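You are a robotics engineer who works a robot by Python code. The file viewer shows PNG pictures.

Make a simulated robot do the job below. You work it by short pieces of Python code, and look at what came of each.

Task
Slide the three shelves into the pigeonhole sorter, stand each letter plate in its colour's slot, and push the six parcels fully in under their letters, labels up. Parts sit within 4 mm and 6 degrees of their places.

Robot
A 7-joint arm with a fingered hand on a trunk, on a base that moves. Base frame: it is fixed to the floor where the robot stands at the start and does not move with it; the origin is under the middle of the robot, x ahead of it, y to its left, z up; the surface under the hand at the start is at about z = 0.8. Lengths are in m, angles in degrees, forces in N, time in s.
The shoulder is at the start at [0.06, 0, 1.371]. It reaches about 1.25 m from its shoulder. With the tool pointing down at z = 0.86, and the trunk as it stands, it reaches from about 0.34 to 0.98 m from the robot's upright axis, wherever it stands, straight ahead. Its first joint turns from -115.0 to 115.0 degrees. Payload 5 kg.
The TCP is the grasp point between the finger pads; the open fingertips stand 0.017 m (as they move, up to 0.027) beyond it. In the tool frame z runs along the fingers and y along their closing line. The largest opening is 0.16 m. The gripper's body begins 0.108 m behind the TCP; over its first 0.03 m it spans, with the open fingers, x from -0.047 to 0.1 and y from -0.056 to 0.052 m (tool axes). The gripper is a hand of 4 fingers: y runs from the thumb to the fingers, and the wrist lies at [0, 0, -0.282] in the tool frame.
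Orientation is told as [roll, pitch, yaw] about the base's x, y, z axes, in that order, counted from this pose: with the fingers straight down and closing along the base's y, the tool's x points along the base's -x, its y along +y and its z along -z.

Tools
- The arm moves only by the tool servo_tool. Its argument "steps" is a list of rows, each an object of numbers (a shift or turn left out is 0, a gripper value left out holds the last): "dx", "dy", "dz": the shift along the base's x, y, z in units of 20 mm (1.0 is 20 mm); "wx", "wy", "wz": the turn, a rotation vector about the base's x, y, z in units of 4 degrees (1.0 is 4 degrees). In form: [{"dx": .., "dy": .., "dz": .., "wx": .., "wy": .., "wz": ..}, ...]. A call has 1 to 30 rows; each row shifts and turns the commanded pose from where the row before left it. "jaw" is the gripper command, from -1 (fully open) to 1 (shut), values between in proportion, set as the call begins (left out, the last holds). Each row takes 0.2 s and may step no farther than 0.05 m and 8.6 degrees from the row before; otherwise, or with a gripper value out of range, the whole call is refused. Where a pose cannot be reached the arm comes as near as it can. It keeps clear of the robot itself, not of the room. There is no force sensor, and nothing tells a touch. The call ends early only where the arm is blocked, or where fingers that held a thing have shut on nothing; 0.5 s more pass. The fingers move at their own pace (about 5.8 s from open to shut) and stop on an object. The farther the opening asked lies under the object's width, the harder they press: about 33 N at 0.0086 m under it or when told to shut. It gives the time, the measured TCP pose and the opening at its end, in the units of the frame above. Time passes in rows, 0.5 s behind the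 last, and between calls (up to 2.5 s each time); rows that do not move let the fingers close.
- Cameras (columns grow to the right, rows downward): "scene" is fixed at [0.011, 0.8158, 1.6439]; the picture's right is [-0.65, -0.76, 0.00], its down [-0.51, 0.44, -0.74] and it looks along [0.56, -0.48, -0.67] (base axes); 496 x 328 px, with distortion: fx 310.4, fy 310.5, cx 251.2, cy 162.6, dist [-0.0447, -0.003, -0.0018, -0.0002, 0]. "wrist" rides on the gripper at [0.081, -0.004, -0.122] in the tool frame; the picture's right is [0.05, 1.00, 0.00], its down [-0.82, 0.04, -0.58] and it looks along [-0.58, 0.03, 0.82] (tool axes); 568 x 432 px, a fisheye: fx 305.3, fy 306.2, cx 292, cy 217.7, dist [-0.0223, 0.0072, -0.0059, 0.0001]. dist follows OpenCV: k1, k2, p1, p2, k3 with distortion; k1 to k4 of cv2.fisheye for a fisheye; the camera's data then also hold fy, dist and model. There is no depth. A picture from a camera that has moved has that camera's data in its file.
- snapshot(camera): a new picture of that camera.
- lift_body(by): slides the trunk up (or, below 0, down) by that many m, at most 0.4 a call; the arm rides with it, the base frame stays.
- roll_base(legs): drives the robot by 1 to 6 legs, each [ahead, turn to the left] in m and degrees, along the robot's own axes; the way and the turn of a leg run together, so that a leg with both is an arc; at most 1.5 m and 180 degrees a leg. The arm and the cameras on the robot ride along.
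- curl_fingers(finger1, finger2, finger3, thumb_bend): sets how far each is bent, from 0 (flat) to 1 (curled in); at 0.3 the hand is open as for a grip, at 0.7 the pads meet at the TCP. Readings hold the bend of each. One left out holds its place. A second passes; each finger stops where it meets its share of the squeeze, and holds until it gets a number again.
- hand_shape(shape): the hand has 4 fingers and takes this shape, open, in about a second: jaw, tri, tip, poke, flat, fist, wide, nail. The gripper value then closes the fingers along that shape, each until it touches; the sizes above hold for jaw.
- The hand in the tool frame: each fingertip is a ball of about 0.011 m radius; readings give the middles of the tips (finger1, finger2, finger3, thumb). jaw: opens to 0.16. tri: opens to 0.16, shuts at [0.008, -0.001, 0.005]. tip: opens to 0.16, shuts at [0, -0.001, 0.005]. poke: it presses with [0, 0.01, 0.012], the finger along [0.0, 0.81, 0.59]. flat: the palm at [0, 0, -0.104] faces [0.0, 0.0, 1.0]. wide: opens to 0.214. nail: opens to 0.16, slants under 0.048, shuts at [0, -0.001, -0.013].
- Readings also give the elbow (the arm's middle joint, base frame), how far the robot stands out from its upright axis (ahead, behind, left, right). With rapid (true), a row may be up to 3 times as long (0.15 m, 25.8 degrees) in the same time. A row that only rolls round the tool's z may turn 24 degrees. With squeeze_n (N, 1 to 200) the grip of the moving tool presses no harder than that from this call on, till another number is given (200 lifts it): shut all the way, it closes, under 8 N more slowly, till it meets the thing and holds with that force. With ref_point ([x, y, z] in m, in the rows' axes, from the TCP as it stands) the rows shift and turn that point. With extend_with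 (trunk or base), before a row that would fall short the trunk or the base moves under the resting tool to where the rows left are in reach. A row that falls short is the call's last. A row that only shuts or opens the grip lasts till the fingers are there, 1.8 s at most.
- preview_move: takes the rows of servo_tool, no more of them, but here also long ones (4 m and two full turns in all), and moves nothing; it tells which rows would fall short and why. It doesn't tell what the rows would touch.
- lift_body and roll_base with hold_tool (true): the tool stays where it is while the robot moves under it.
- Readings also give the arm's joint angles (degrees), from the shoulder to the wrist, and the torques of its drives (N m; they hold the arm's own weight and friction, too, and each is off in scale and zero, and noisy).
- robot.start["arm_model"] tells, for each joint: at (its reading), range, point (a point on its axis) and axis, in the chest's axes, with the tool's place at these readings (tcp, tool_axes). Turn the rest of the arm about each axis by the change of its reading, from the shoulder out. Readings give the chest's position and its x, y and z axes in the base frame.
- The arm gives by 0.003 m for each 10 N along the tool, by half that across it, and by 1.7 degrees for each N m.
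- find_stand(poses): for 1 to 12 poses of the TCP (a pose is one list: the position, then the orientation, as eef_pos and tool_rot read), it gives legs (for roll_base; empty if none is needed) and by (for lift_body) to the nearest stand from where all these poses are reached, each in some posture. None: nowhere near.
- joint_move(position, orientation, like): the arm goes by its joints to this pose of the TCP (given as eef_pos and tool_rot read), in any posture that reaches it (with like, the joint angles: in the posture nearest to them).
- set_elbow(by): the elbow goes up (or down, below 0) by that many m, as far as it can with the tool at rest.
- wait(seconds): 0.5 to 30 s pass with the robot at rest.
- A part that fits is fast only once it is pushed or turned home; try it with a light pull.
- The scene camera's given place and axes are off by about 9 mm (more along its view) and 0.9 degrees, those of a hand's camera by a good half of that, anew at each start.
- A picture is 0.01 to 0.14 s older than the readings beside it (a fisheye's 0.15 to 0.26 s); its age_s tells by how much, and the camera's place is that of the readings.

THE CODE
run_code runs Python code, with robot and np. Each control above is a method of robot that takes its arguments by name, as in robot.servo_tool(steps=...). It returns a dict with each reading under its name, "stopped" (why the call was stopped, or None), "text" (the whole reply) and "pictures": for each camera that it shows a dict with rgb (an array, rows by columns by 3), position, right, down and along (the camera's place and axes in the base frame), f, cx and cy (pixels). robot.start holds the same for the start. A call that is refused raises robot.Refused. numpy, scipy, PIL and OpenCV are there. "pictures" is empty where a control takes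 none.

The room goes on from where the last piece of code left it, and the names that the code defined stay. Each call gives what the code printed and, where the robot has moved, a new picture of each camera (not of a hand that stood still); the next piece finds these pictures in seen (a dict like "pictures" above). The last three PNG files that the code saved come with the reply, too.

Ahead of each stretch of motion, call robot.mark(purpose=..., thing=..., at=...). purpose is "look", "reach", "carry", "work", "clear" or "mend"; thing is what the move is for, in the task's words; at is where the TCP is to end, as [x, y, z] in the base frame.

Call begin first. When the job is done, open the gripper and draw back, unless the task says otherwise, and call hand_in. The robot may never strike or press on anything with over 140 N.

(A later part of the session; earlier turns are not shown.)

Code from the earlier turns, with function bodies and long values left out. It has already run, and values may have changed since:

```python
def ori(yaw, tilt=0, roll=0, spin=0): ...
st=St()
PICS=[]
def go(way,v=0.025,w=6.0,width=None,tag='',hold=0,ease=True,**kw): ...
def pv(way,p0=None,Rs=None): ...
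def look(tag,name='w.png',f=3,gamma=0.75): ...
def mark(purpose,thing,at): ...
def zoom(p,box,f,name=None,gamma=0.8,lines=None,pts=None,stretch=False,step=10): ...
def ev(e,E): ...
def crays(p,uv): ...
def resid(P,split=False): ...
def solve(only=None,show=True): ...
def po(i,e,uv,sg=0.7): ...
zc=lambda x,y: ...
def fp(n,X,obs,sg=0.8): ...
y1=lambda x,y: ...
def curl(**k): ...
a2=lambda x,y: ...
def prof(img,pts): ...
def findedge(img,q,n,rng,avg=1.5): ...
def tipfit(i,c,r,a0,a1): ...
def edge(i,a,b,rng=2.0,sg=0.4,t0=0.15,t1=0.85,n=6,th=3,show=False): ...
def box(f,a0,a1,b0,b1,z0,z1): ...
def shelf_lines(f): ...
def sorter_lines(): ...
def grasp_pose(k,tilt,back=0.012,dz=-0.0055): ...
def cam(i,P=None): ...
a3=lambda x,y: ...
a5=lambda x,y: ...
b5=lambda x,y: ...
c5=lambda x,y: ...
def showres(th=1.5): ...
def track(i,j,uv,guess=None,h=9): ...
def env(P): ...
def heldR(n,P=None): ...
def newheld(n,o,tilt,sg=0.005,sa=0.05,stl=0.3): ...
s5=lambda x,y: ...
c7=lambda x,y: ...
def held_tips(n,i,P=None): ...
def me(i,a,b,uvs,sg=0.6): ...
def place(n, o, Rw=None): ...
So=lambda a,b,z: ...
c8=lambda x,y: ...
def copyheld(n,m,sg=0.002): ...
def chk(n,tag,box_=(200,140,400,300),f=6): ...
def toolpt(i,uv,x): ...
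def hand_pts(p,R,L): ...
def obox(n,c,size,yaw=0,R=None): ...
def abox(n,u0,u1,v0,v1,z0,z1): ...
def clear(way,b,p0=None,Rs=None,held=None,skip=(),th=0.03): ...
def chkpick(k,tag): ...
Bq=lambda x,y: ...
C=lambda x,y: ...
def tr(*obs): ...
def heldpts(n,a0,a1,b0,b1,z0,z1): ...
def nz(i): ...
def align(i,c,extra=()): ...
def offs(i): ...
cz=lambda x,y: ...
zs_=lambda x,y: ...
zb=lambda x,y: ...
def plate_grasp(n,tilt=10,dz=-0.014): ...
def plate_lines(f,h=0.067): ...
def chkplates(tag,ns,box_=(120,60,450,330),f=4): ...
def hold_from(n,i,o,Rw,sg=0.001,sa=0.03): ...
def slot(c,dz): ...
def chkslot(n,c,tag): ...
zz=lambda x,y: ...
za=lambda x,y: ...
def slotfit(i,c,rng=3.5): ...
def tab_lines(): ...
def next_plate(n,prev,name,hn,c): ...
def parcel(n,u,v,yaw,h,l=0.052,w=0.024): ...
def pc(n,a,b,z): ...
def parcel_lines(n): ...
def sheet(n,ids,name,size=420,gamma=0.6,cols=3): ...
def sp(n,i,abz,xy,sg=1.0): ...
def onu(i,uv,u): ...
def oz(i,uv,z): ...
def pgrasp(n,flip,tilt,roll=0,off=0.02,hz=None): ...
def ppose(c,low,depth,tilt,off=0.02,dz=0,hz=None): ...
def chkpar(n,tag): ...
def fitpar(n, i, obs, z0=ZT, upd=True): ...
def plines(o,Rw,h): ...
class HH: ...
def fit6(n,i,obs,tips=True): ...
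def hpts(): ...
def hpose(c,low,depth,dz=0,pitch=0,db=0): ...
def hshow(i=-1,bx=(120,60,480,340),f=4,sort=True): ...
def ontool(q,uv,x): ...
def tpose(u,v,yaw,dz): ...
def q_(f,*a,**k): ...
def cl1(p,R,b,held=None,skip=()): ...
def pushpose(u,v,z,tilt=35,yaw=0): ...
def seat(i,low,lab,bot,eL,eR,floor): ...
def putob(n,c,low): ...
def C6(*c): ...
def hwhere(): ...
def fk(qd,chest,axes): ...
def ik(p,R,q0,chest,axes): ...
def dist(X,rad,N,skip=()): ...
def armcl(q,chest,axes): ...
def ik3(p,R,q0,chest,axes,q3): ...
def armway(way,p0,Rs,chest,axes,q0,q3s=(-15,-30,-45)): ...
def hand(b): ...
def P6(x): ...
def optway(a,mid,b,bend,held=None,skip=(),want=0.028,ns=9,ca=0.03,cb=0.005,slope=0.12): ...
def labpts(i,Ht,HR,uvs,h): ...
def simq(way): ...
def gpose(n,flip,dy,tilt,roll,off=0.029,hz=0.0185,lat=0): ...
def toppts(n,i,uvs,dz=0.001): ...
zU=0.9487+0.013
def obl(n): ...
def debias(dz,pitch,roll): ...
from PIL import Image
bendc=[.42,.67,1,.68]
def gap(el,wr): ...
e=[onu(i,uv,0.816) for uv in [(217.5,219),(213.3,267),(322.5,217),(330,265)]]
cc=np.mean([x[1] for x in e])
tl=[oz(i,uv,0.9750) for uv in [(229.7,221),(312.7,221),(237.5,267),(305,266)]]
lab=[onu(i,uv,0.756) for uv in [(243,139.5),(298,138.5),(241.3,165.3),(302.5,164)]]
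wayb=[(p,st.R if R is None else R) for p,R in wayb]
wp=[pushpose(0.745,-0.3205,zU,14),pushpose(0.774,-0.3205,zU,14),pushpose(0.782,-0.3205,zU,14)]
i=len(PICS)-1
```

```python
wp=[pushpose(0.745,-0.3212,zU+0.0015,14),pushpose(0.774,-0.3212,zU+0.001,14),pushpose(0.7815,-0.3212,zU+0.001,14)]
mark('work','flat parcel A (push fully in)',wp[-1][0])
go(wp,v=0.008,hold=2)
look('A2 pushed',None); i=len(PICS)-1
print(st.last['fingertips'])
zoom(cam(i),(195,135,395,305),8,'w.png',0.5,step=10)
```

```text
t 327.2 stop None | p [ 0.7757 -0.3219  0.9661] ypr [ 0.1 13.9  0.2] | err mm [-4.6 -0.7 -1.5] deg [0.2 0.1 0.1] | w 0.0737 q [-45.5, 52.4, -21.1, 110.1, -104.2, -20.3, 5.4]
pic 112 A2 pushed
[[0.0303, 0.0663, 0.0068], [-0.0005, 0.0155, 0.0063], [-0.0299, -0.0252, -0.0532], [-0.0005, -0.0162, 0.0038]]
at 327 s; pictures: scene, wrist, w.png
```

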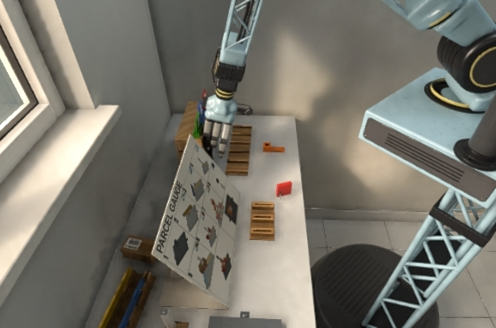

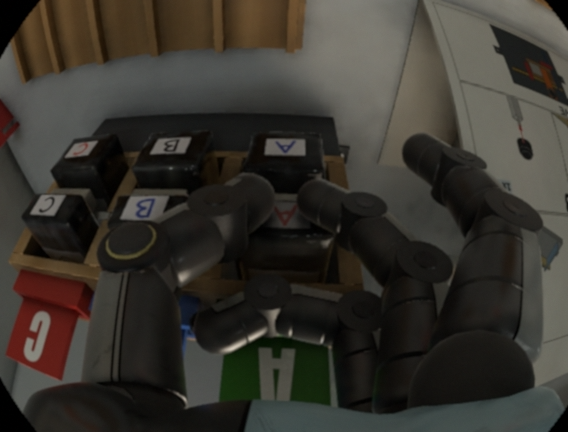

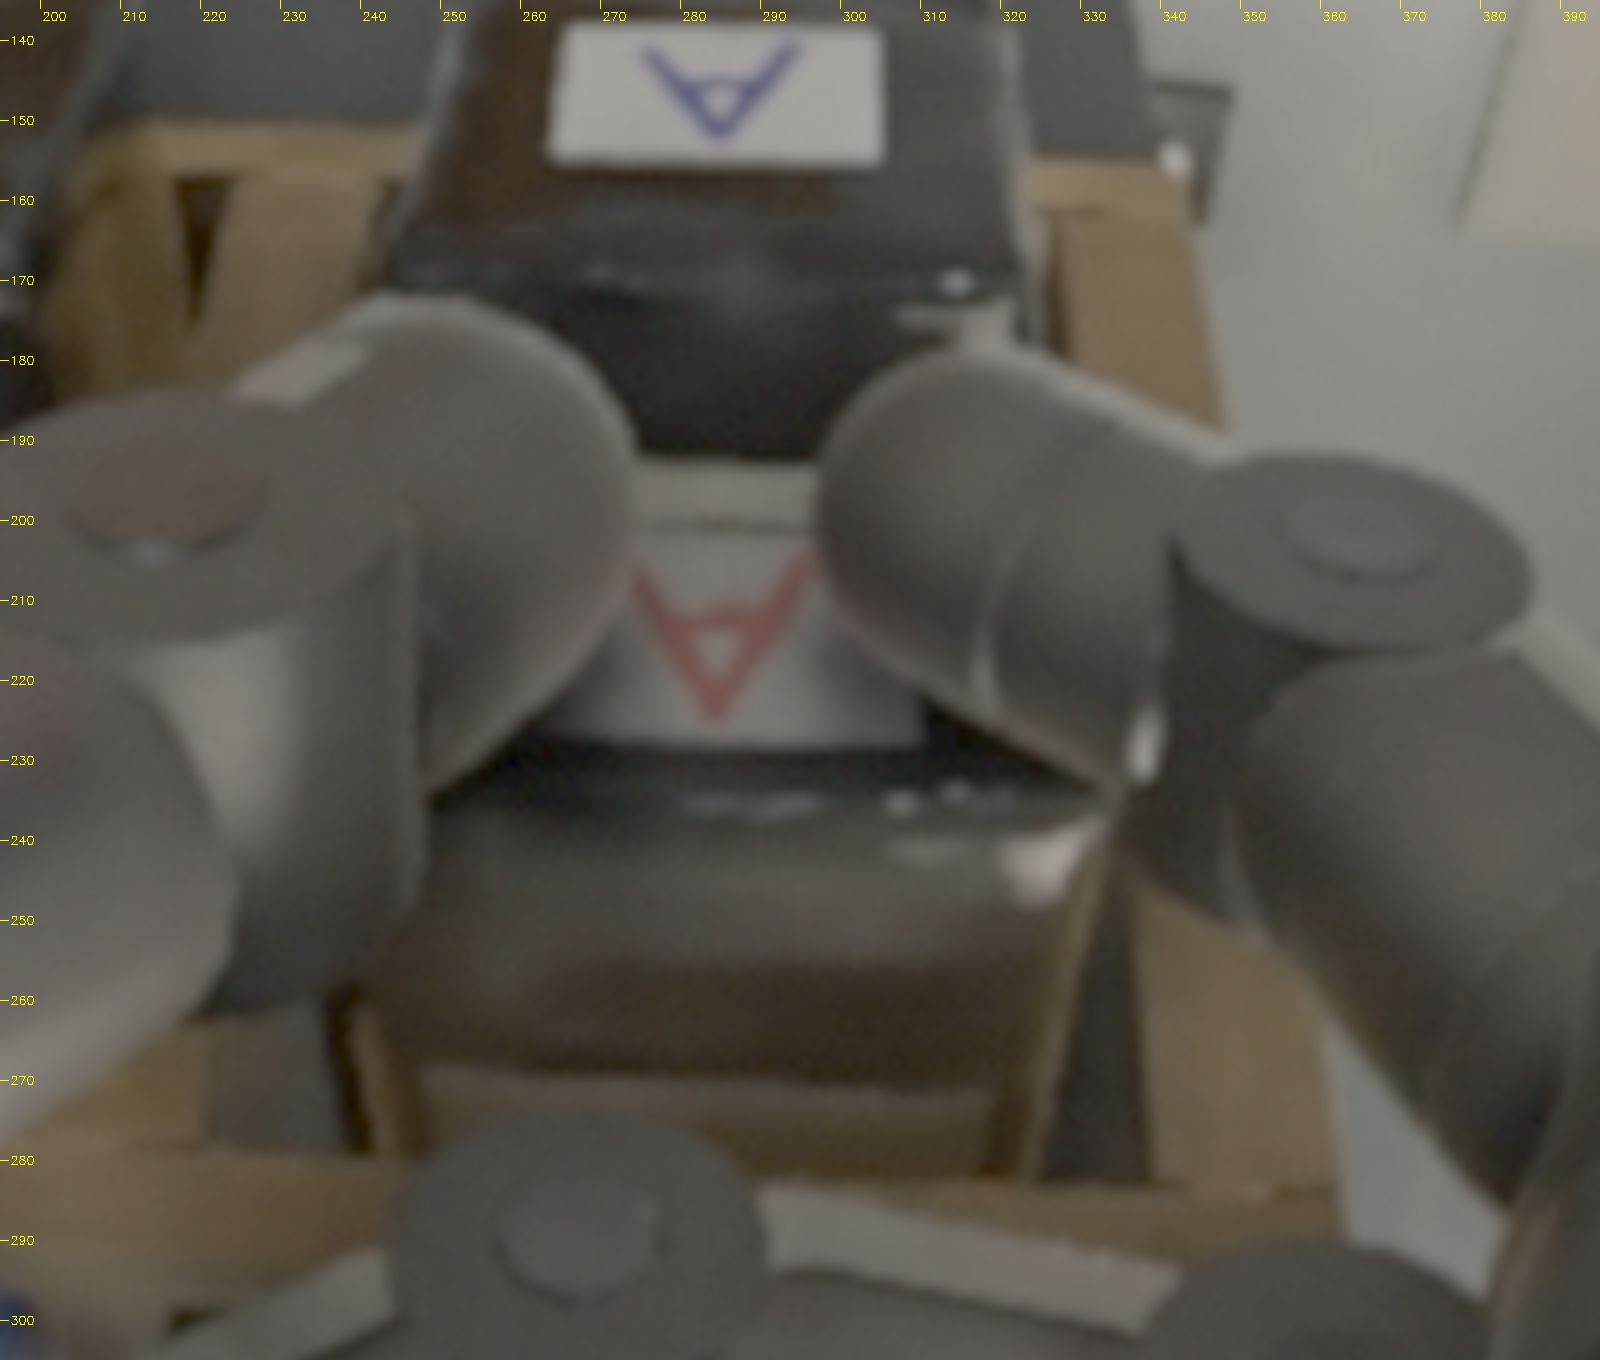

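```python
i=112
e=[onu(i,uv,0.816) for uv in [(221.5,264),(219.5,277),(336.3,248),(339,281)]]; cc=np.mean([x[1] for x in e])
tl=[oz(i,uv,0.9745) for uv in [(247,268),(318.5,271)]]; print(tl,np.mean(tl,0)[1]-cc, 'rear',onu(i,(310.7,228.5),0.790)[1]-0.0138-cc)
putob('A2',1,False)
wa=[pushpose(0.755,-0.3212,zU+0.002,14),(np.array([0.712,-0.340,0.982]),ori(0,19,0))]
wb=[(np.array([0.665,-0.401,1.015]),ori(0,30,0))]
clear(wa,bendc); clear(wb,[.3,.3,.3,.3],p0=wa[-1][0],Rs=wa[-1][1],th=0.05); clear(wb,[.3,.6,.7,.6],p0=wa[-1][0],Rs=wa[-1][1],th=0.05); simq(wa+wb); pv(wa+wb)
```

```text
[array([ 0.8226, -0.3406,  0.9745]), array([ 0.8227, -0.2982,  0.9745])] 0.0018355211995501608 rear 0.00130703952939204
clear: A2-f2.nail -6@0%, tab1-f2.nail 6@0%, top-f3.2.0 8@0%, slots-f3.2.0 11@0%, qA-f3.2.0 18@0%, B2-th.1.8 18@0%, shelves-f2.nail 21@0%, div3-f3.1.2 22@0%, div2-th.nail 24@0%, A1-f2.nail 27@0%
clear: board-f3.3.0 42@0%
clear: A2-f3.3.0 38@0%
   0 [ -46.   52.  -21.  110. -105.  -20.    7.] 0.0
   4 [-42.  48. -24. 123. -68. -26. -37.] 0.0
   7 [-38.  47. -28. 130. -57. -39. -55.] 0.0
(0.1621, 'qA-wr', 0)
every row is in reach
fingertips at the last pose, as now bent (base frame): [[0.686, 0.235, 0.993], [0.74, 0.219, 1.009], [0.767, 0.188, 1.075], [0.762, 0.196, 1.011]]
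at 327 s; pictures: scene, wrist
```

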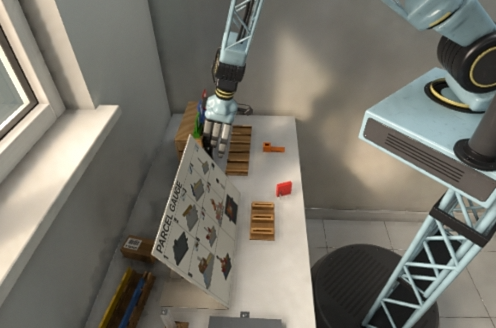

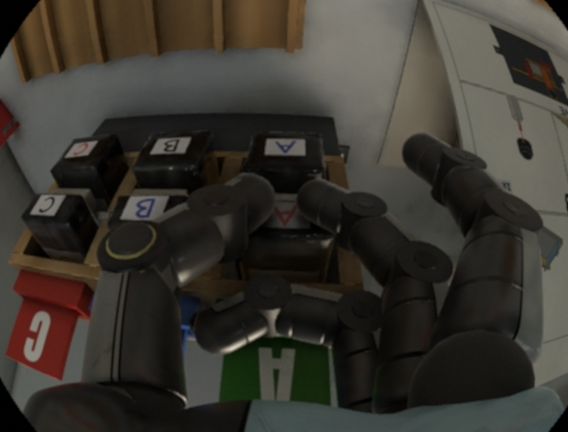

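```python
mark('clear','flat parcel A',wb[-1][0])
go(wa,v=0.018)
go(wb,v=0.014,w=3,hold=6,jaw=-1)
print(st.last['bend'],st.last['grip_width'])
look('final',None); i=len(PICS)-1
zoom(cam(i),(130,60,440,320),5,'w.png',0.6,step=10)
zoom(cam(i),(130,60,440,320),5,'w2.png',0.6,lines=sorter_lines(),step=10)
```

```text
t 329.1 stop None | p [ 0.7099 -0.3399  0.9832] ypr [ 0.1 19.   0.1] | err mm [-2.1  0.1  1.2] deg [0.1 0.  0.1] | w 0.0747 q [-38.2, 47.0, -16.7, 121.9, -70.7, -19.0, -35.1]
t 331.7 stop None | p [ 0.6632 -0.4013  1.0146] ypr [ 0.  29.8  0.1] | err mm [-1.8 -0.3 -0.4] deg [0.1 0.2 0. ] | w 0.1602 q [-35.6, 46.2, -26.2, 129.7, -56.9, -37.7, -56.2]
[0.3, 0.3, 0.3, 0.3] 0.1602
pic 113 final
at 332 s; pictures: scene, wrist, w.png, w2.png
```

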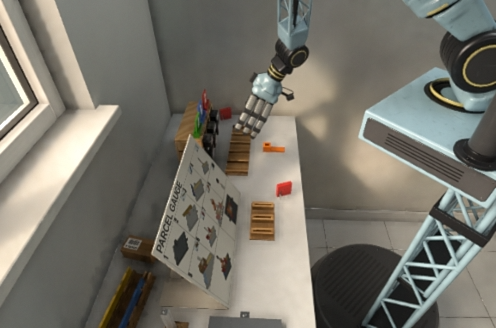

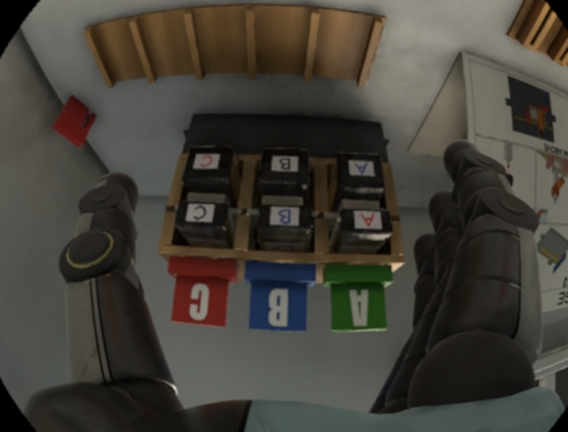

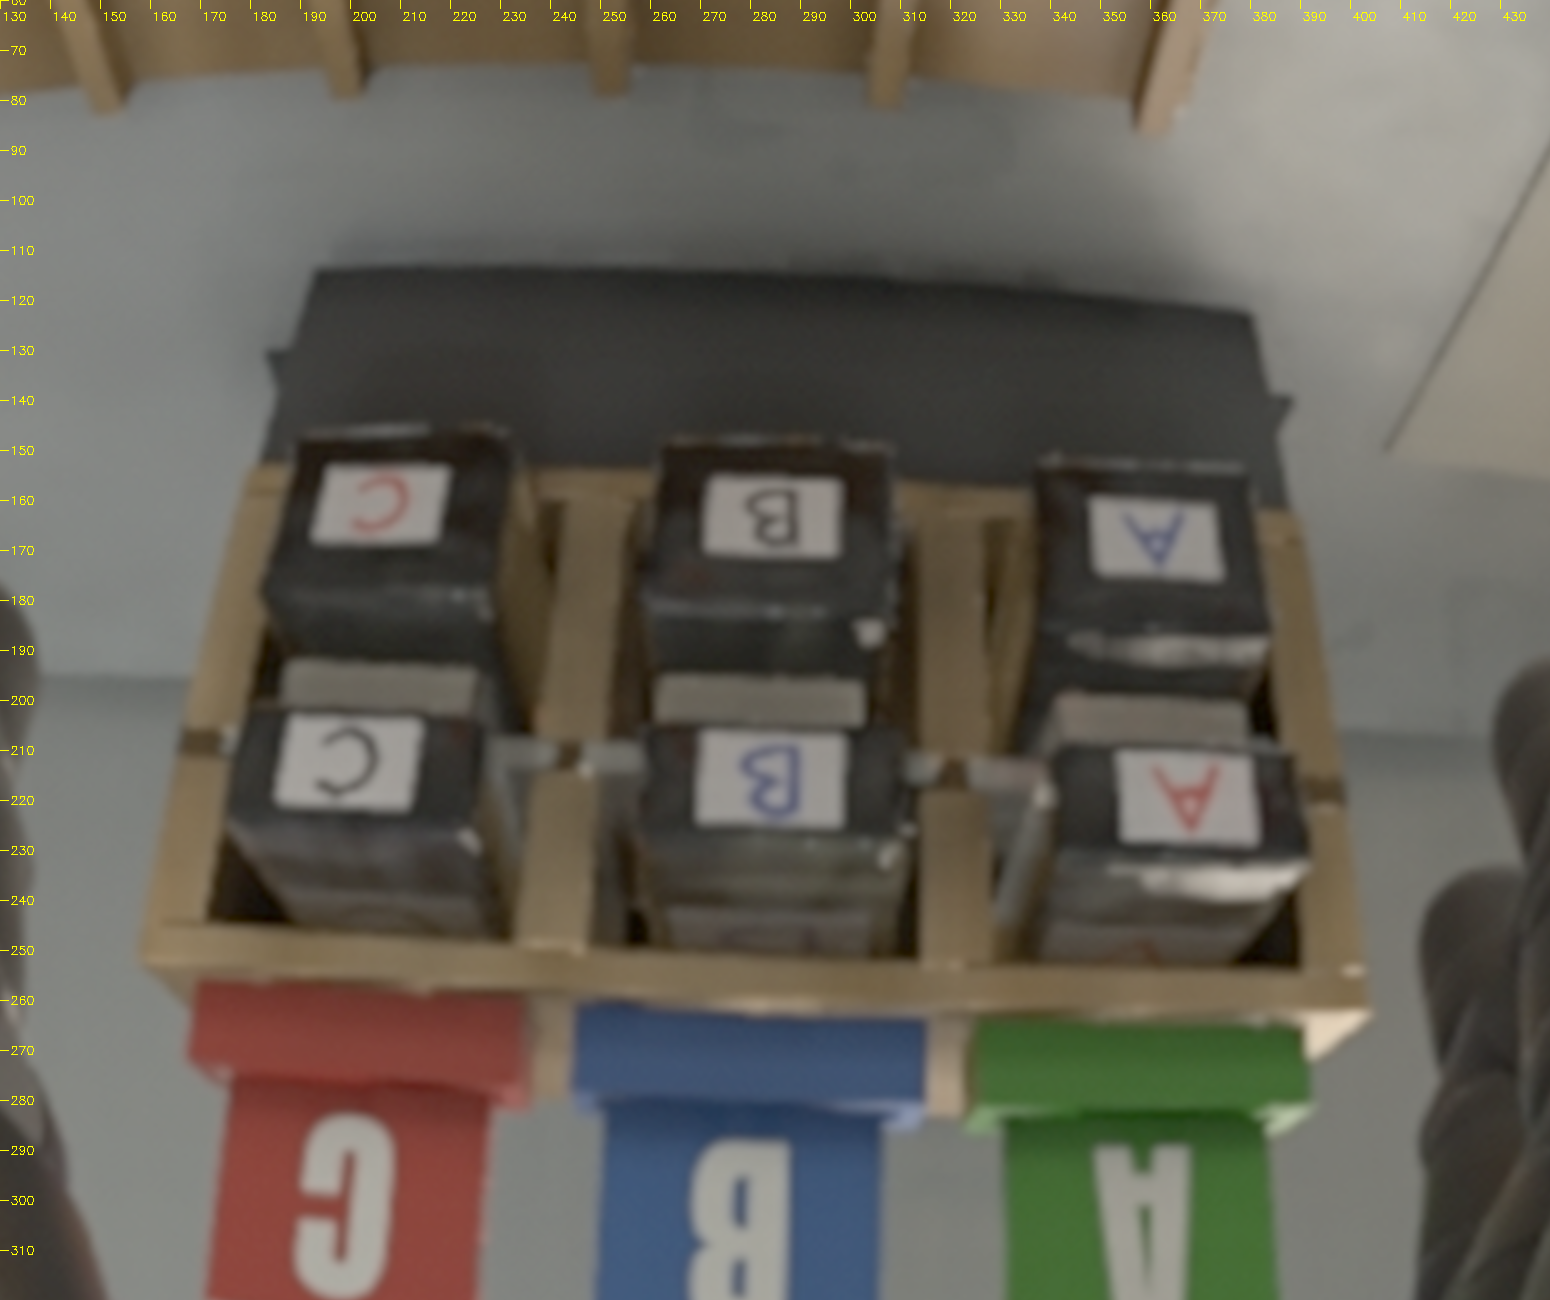

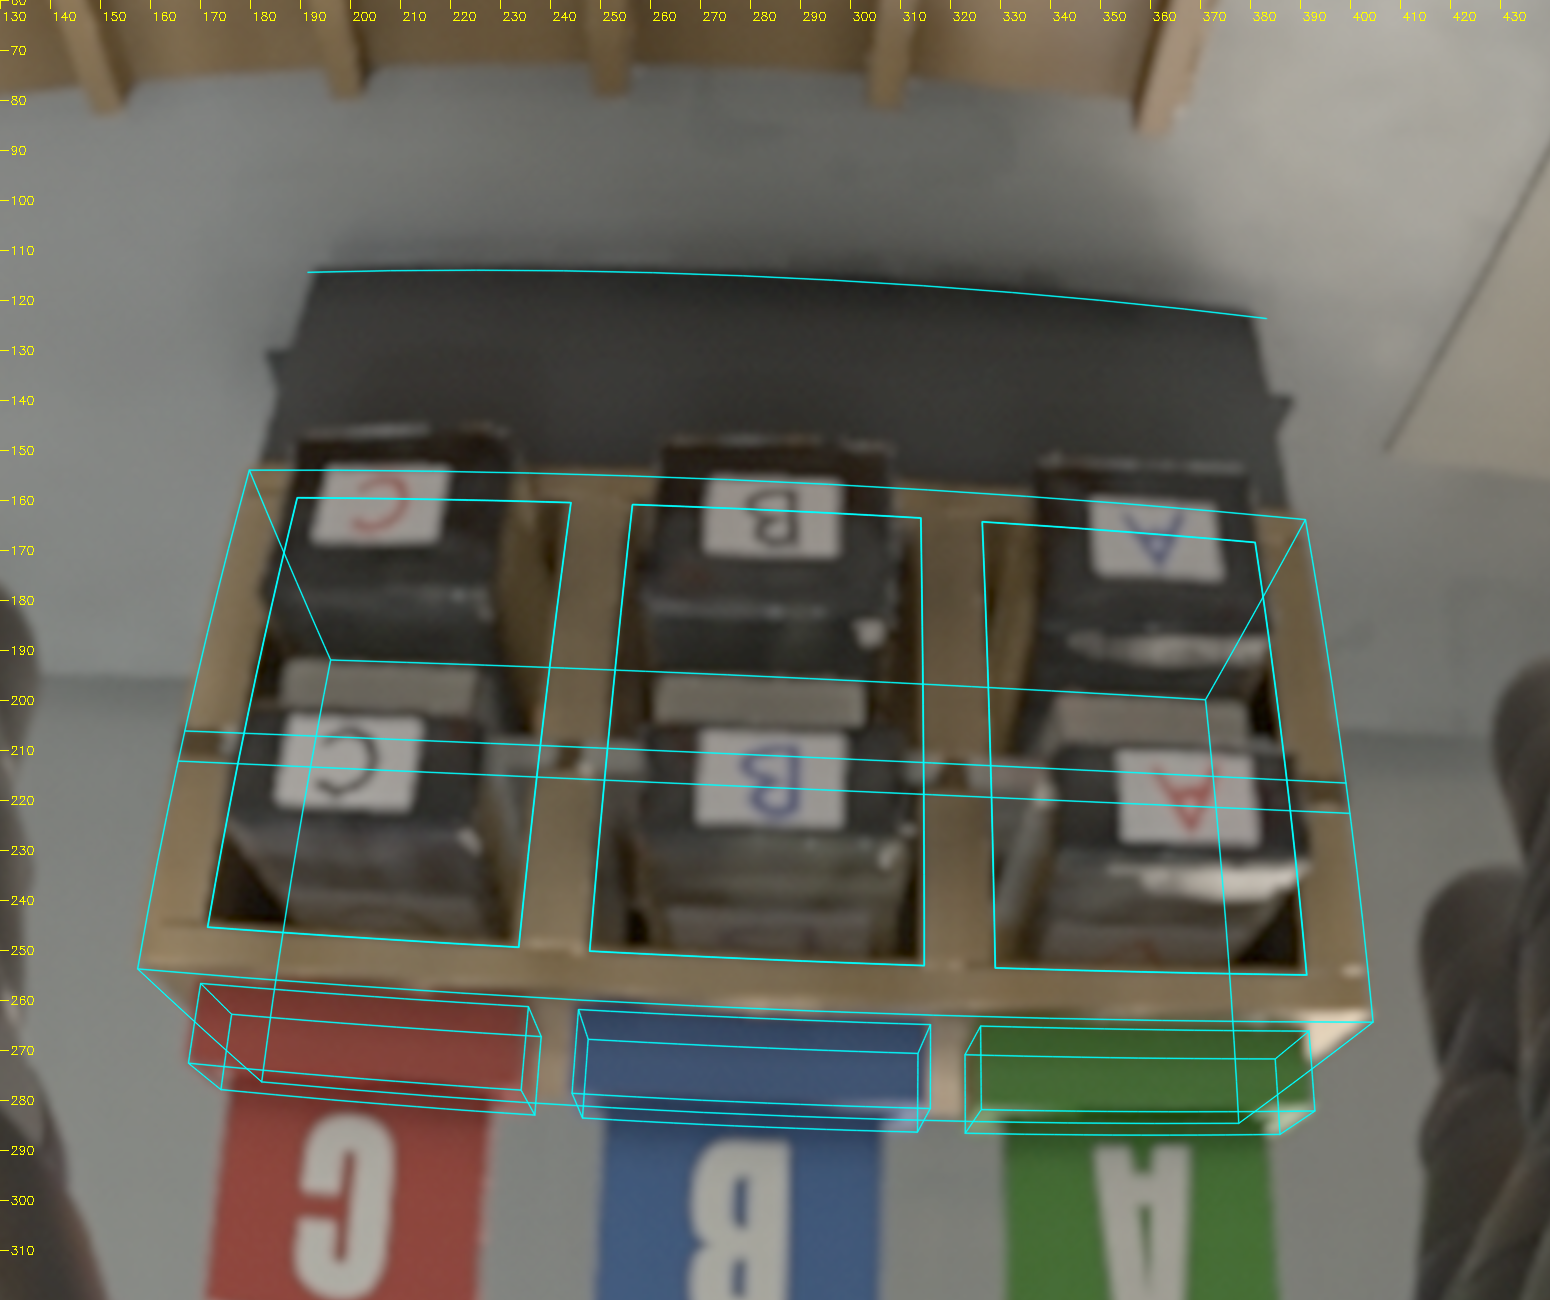

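```python
i=113
edges={'C':[(171.3,244),(233,248)],'B':[(247,249),(313.7,251.5)],'A':[(328.5,252),(390.3,253)]}
up={'C':[(188,203),(215,203.5),(184.7,221.3),(212.5,222.3)],'B':[(270.3,206),(299.7,207),(269,224.8),(299.3,225.8)],'A':[(353,210),(380.3,210.7),(354,228.3),(382,229)]}
lo={'C':[(195.7,152.8),(220.3,152.8),(192.3,168.7),(218,169)],'B':[(271.7,154.8),(298.3,155.7),(270.5,171),(298,171.8)],'A':[(347.8,158.7),(373,160.3),(349,175),(375,176.3)]}
for k in 'ABC':
    cc=np.mean([onu(i,uv,0.816)[1] for uv in edges[k]])
    a=np.mean([oz(i,uv,0.9600) for uv in up[k]],0); b=np.mean([oz(i,uv,0.8978) for uv in lo[k]],0)
    a2=np.mean([onu(i,uv,0.790) for uv in up[k]],0); b2=np.mean([onu(i,uv,0.791) for uv in lo[k]],0)
    print(k,'cell %.4f | upper u %.4f dv %.1f z %.4f| lower u %.4f dv %.1f z %.4f'%(cc,a[0],(a2[1]-cc)*1e3,a2[2],b[0],(b2[1]-cc)*1e3,b2[2]))
print('plate tops',[onu(i,uv,0.833) for uv in [(171,321),(225,326),(249,329),(306,330),(331,331),(386,329)]])
S=robot.snapshot(camera='scene')['pictures']['scene']
a=Image.fromarray(robot.start['pictures']['scene']['rgb']).crop((80,70,330,328)).resize((750,774),Image.BICUBIC)
b=Image.fromarray(S['rgb']).crop((80,70,330,328)).resize((750,774),Image.BICUBIC)
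W=Image.new('RGB',(1500,774)); W.paste(a,(0,0)); W.paste(b,(750,0)); W.save('s.png')
Image.fromarray(PICS[113]['rgb']).crop((130,100,440,350)).rotate(180).resize((1240,1000),Image.BICUBIC).point(lambda x:255*(x/255)**0.65).save('w.png')
```

```text
A cell -0.3215 | upper u 0.7922 dv 2.1 z 0.9603| lower u 0.7937 dv 1.3 z 0.8991
B cell -0.4020 | upper u 0.7926 dv 2.6 z 0.9604| lower u 0.7946 dv 0.3 z 0.8998
C cell -0.4818 | upper u 0.7935 dv 0.9 z 0.9609| lower u 0.7944 dv -2.9 z 0.8996
plate tops [array([ 0.833 , -0.5098,  1.0625]), array([ 0.833 , -0.4533,  1.0616]), array([ 0.833 , -0.4295,  1.0628]), array([ 0.833 , -0.3741,  1.0615]), array([ 0.833 , -0.3494,  1.0623]), array([ 0.833 , -0.292 ,  1.0618])]
at 332 s; pictures: s.png, w.png
```

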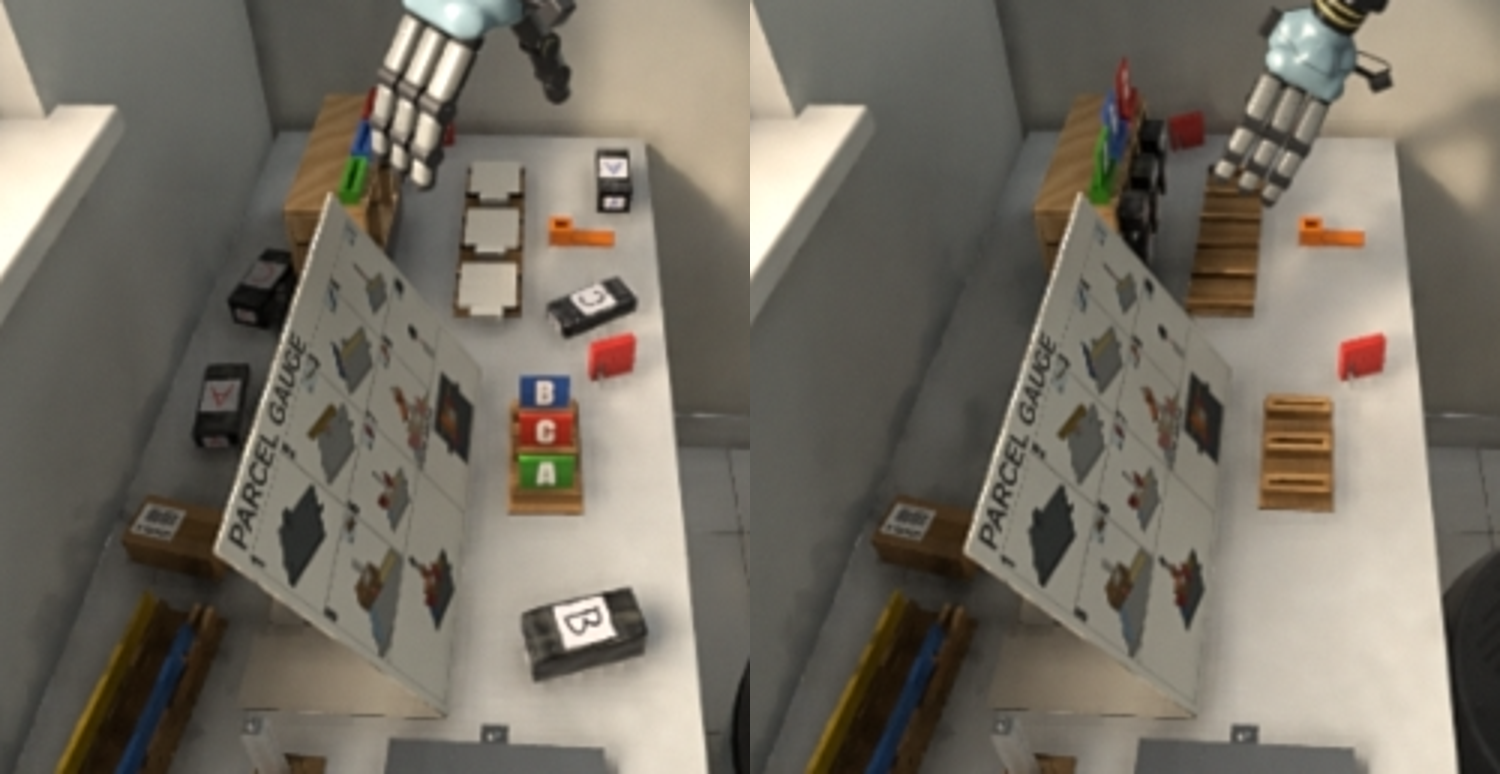

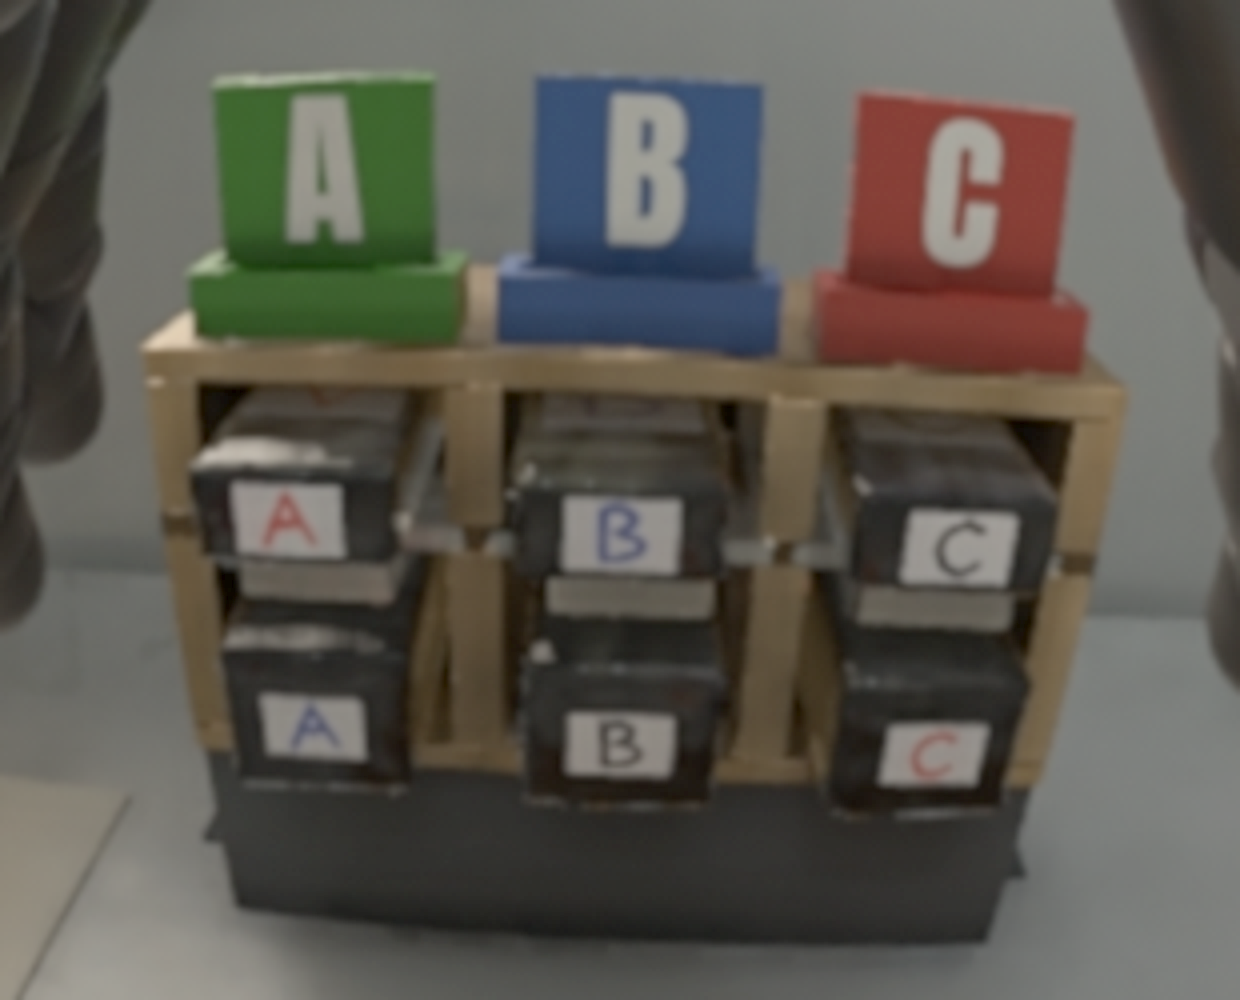

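Request:
hand_in()

```text
Handed in.
```

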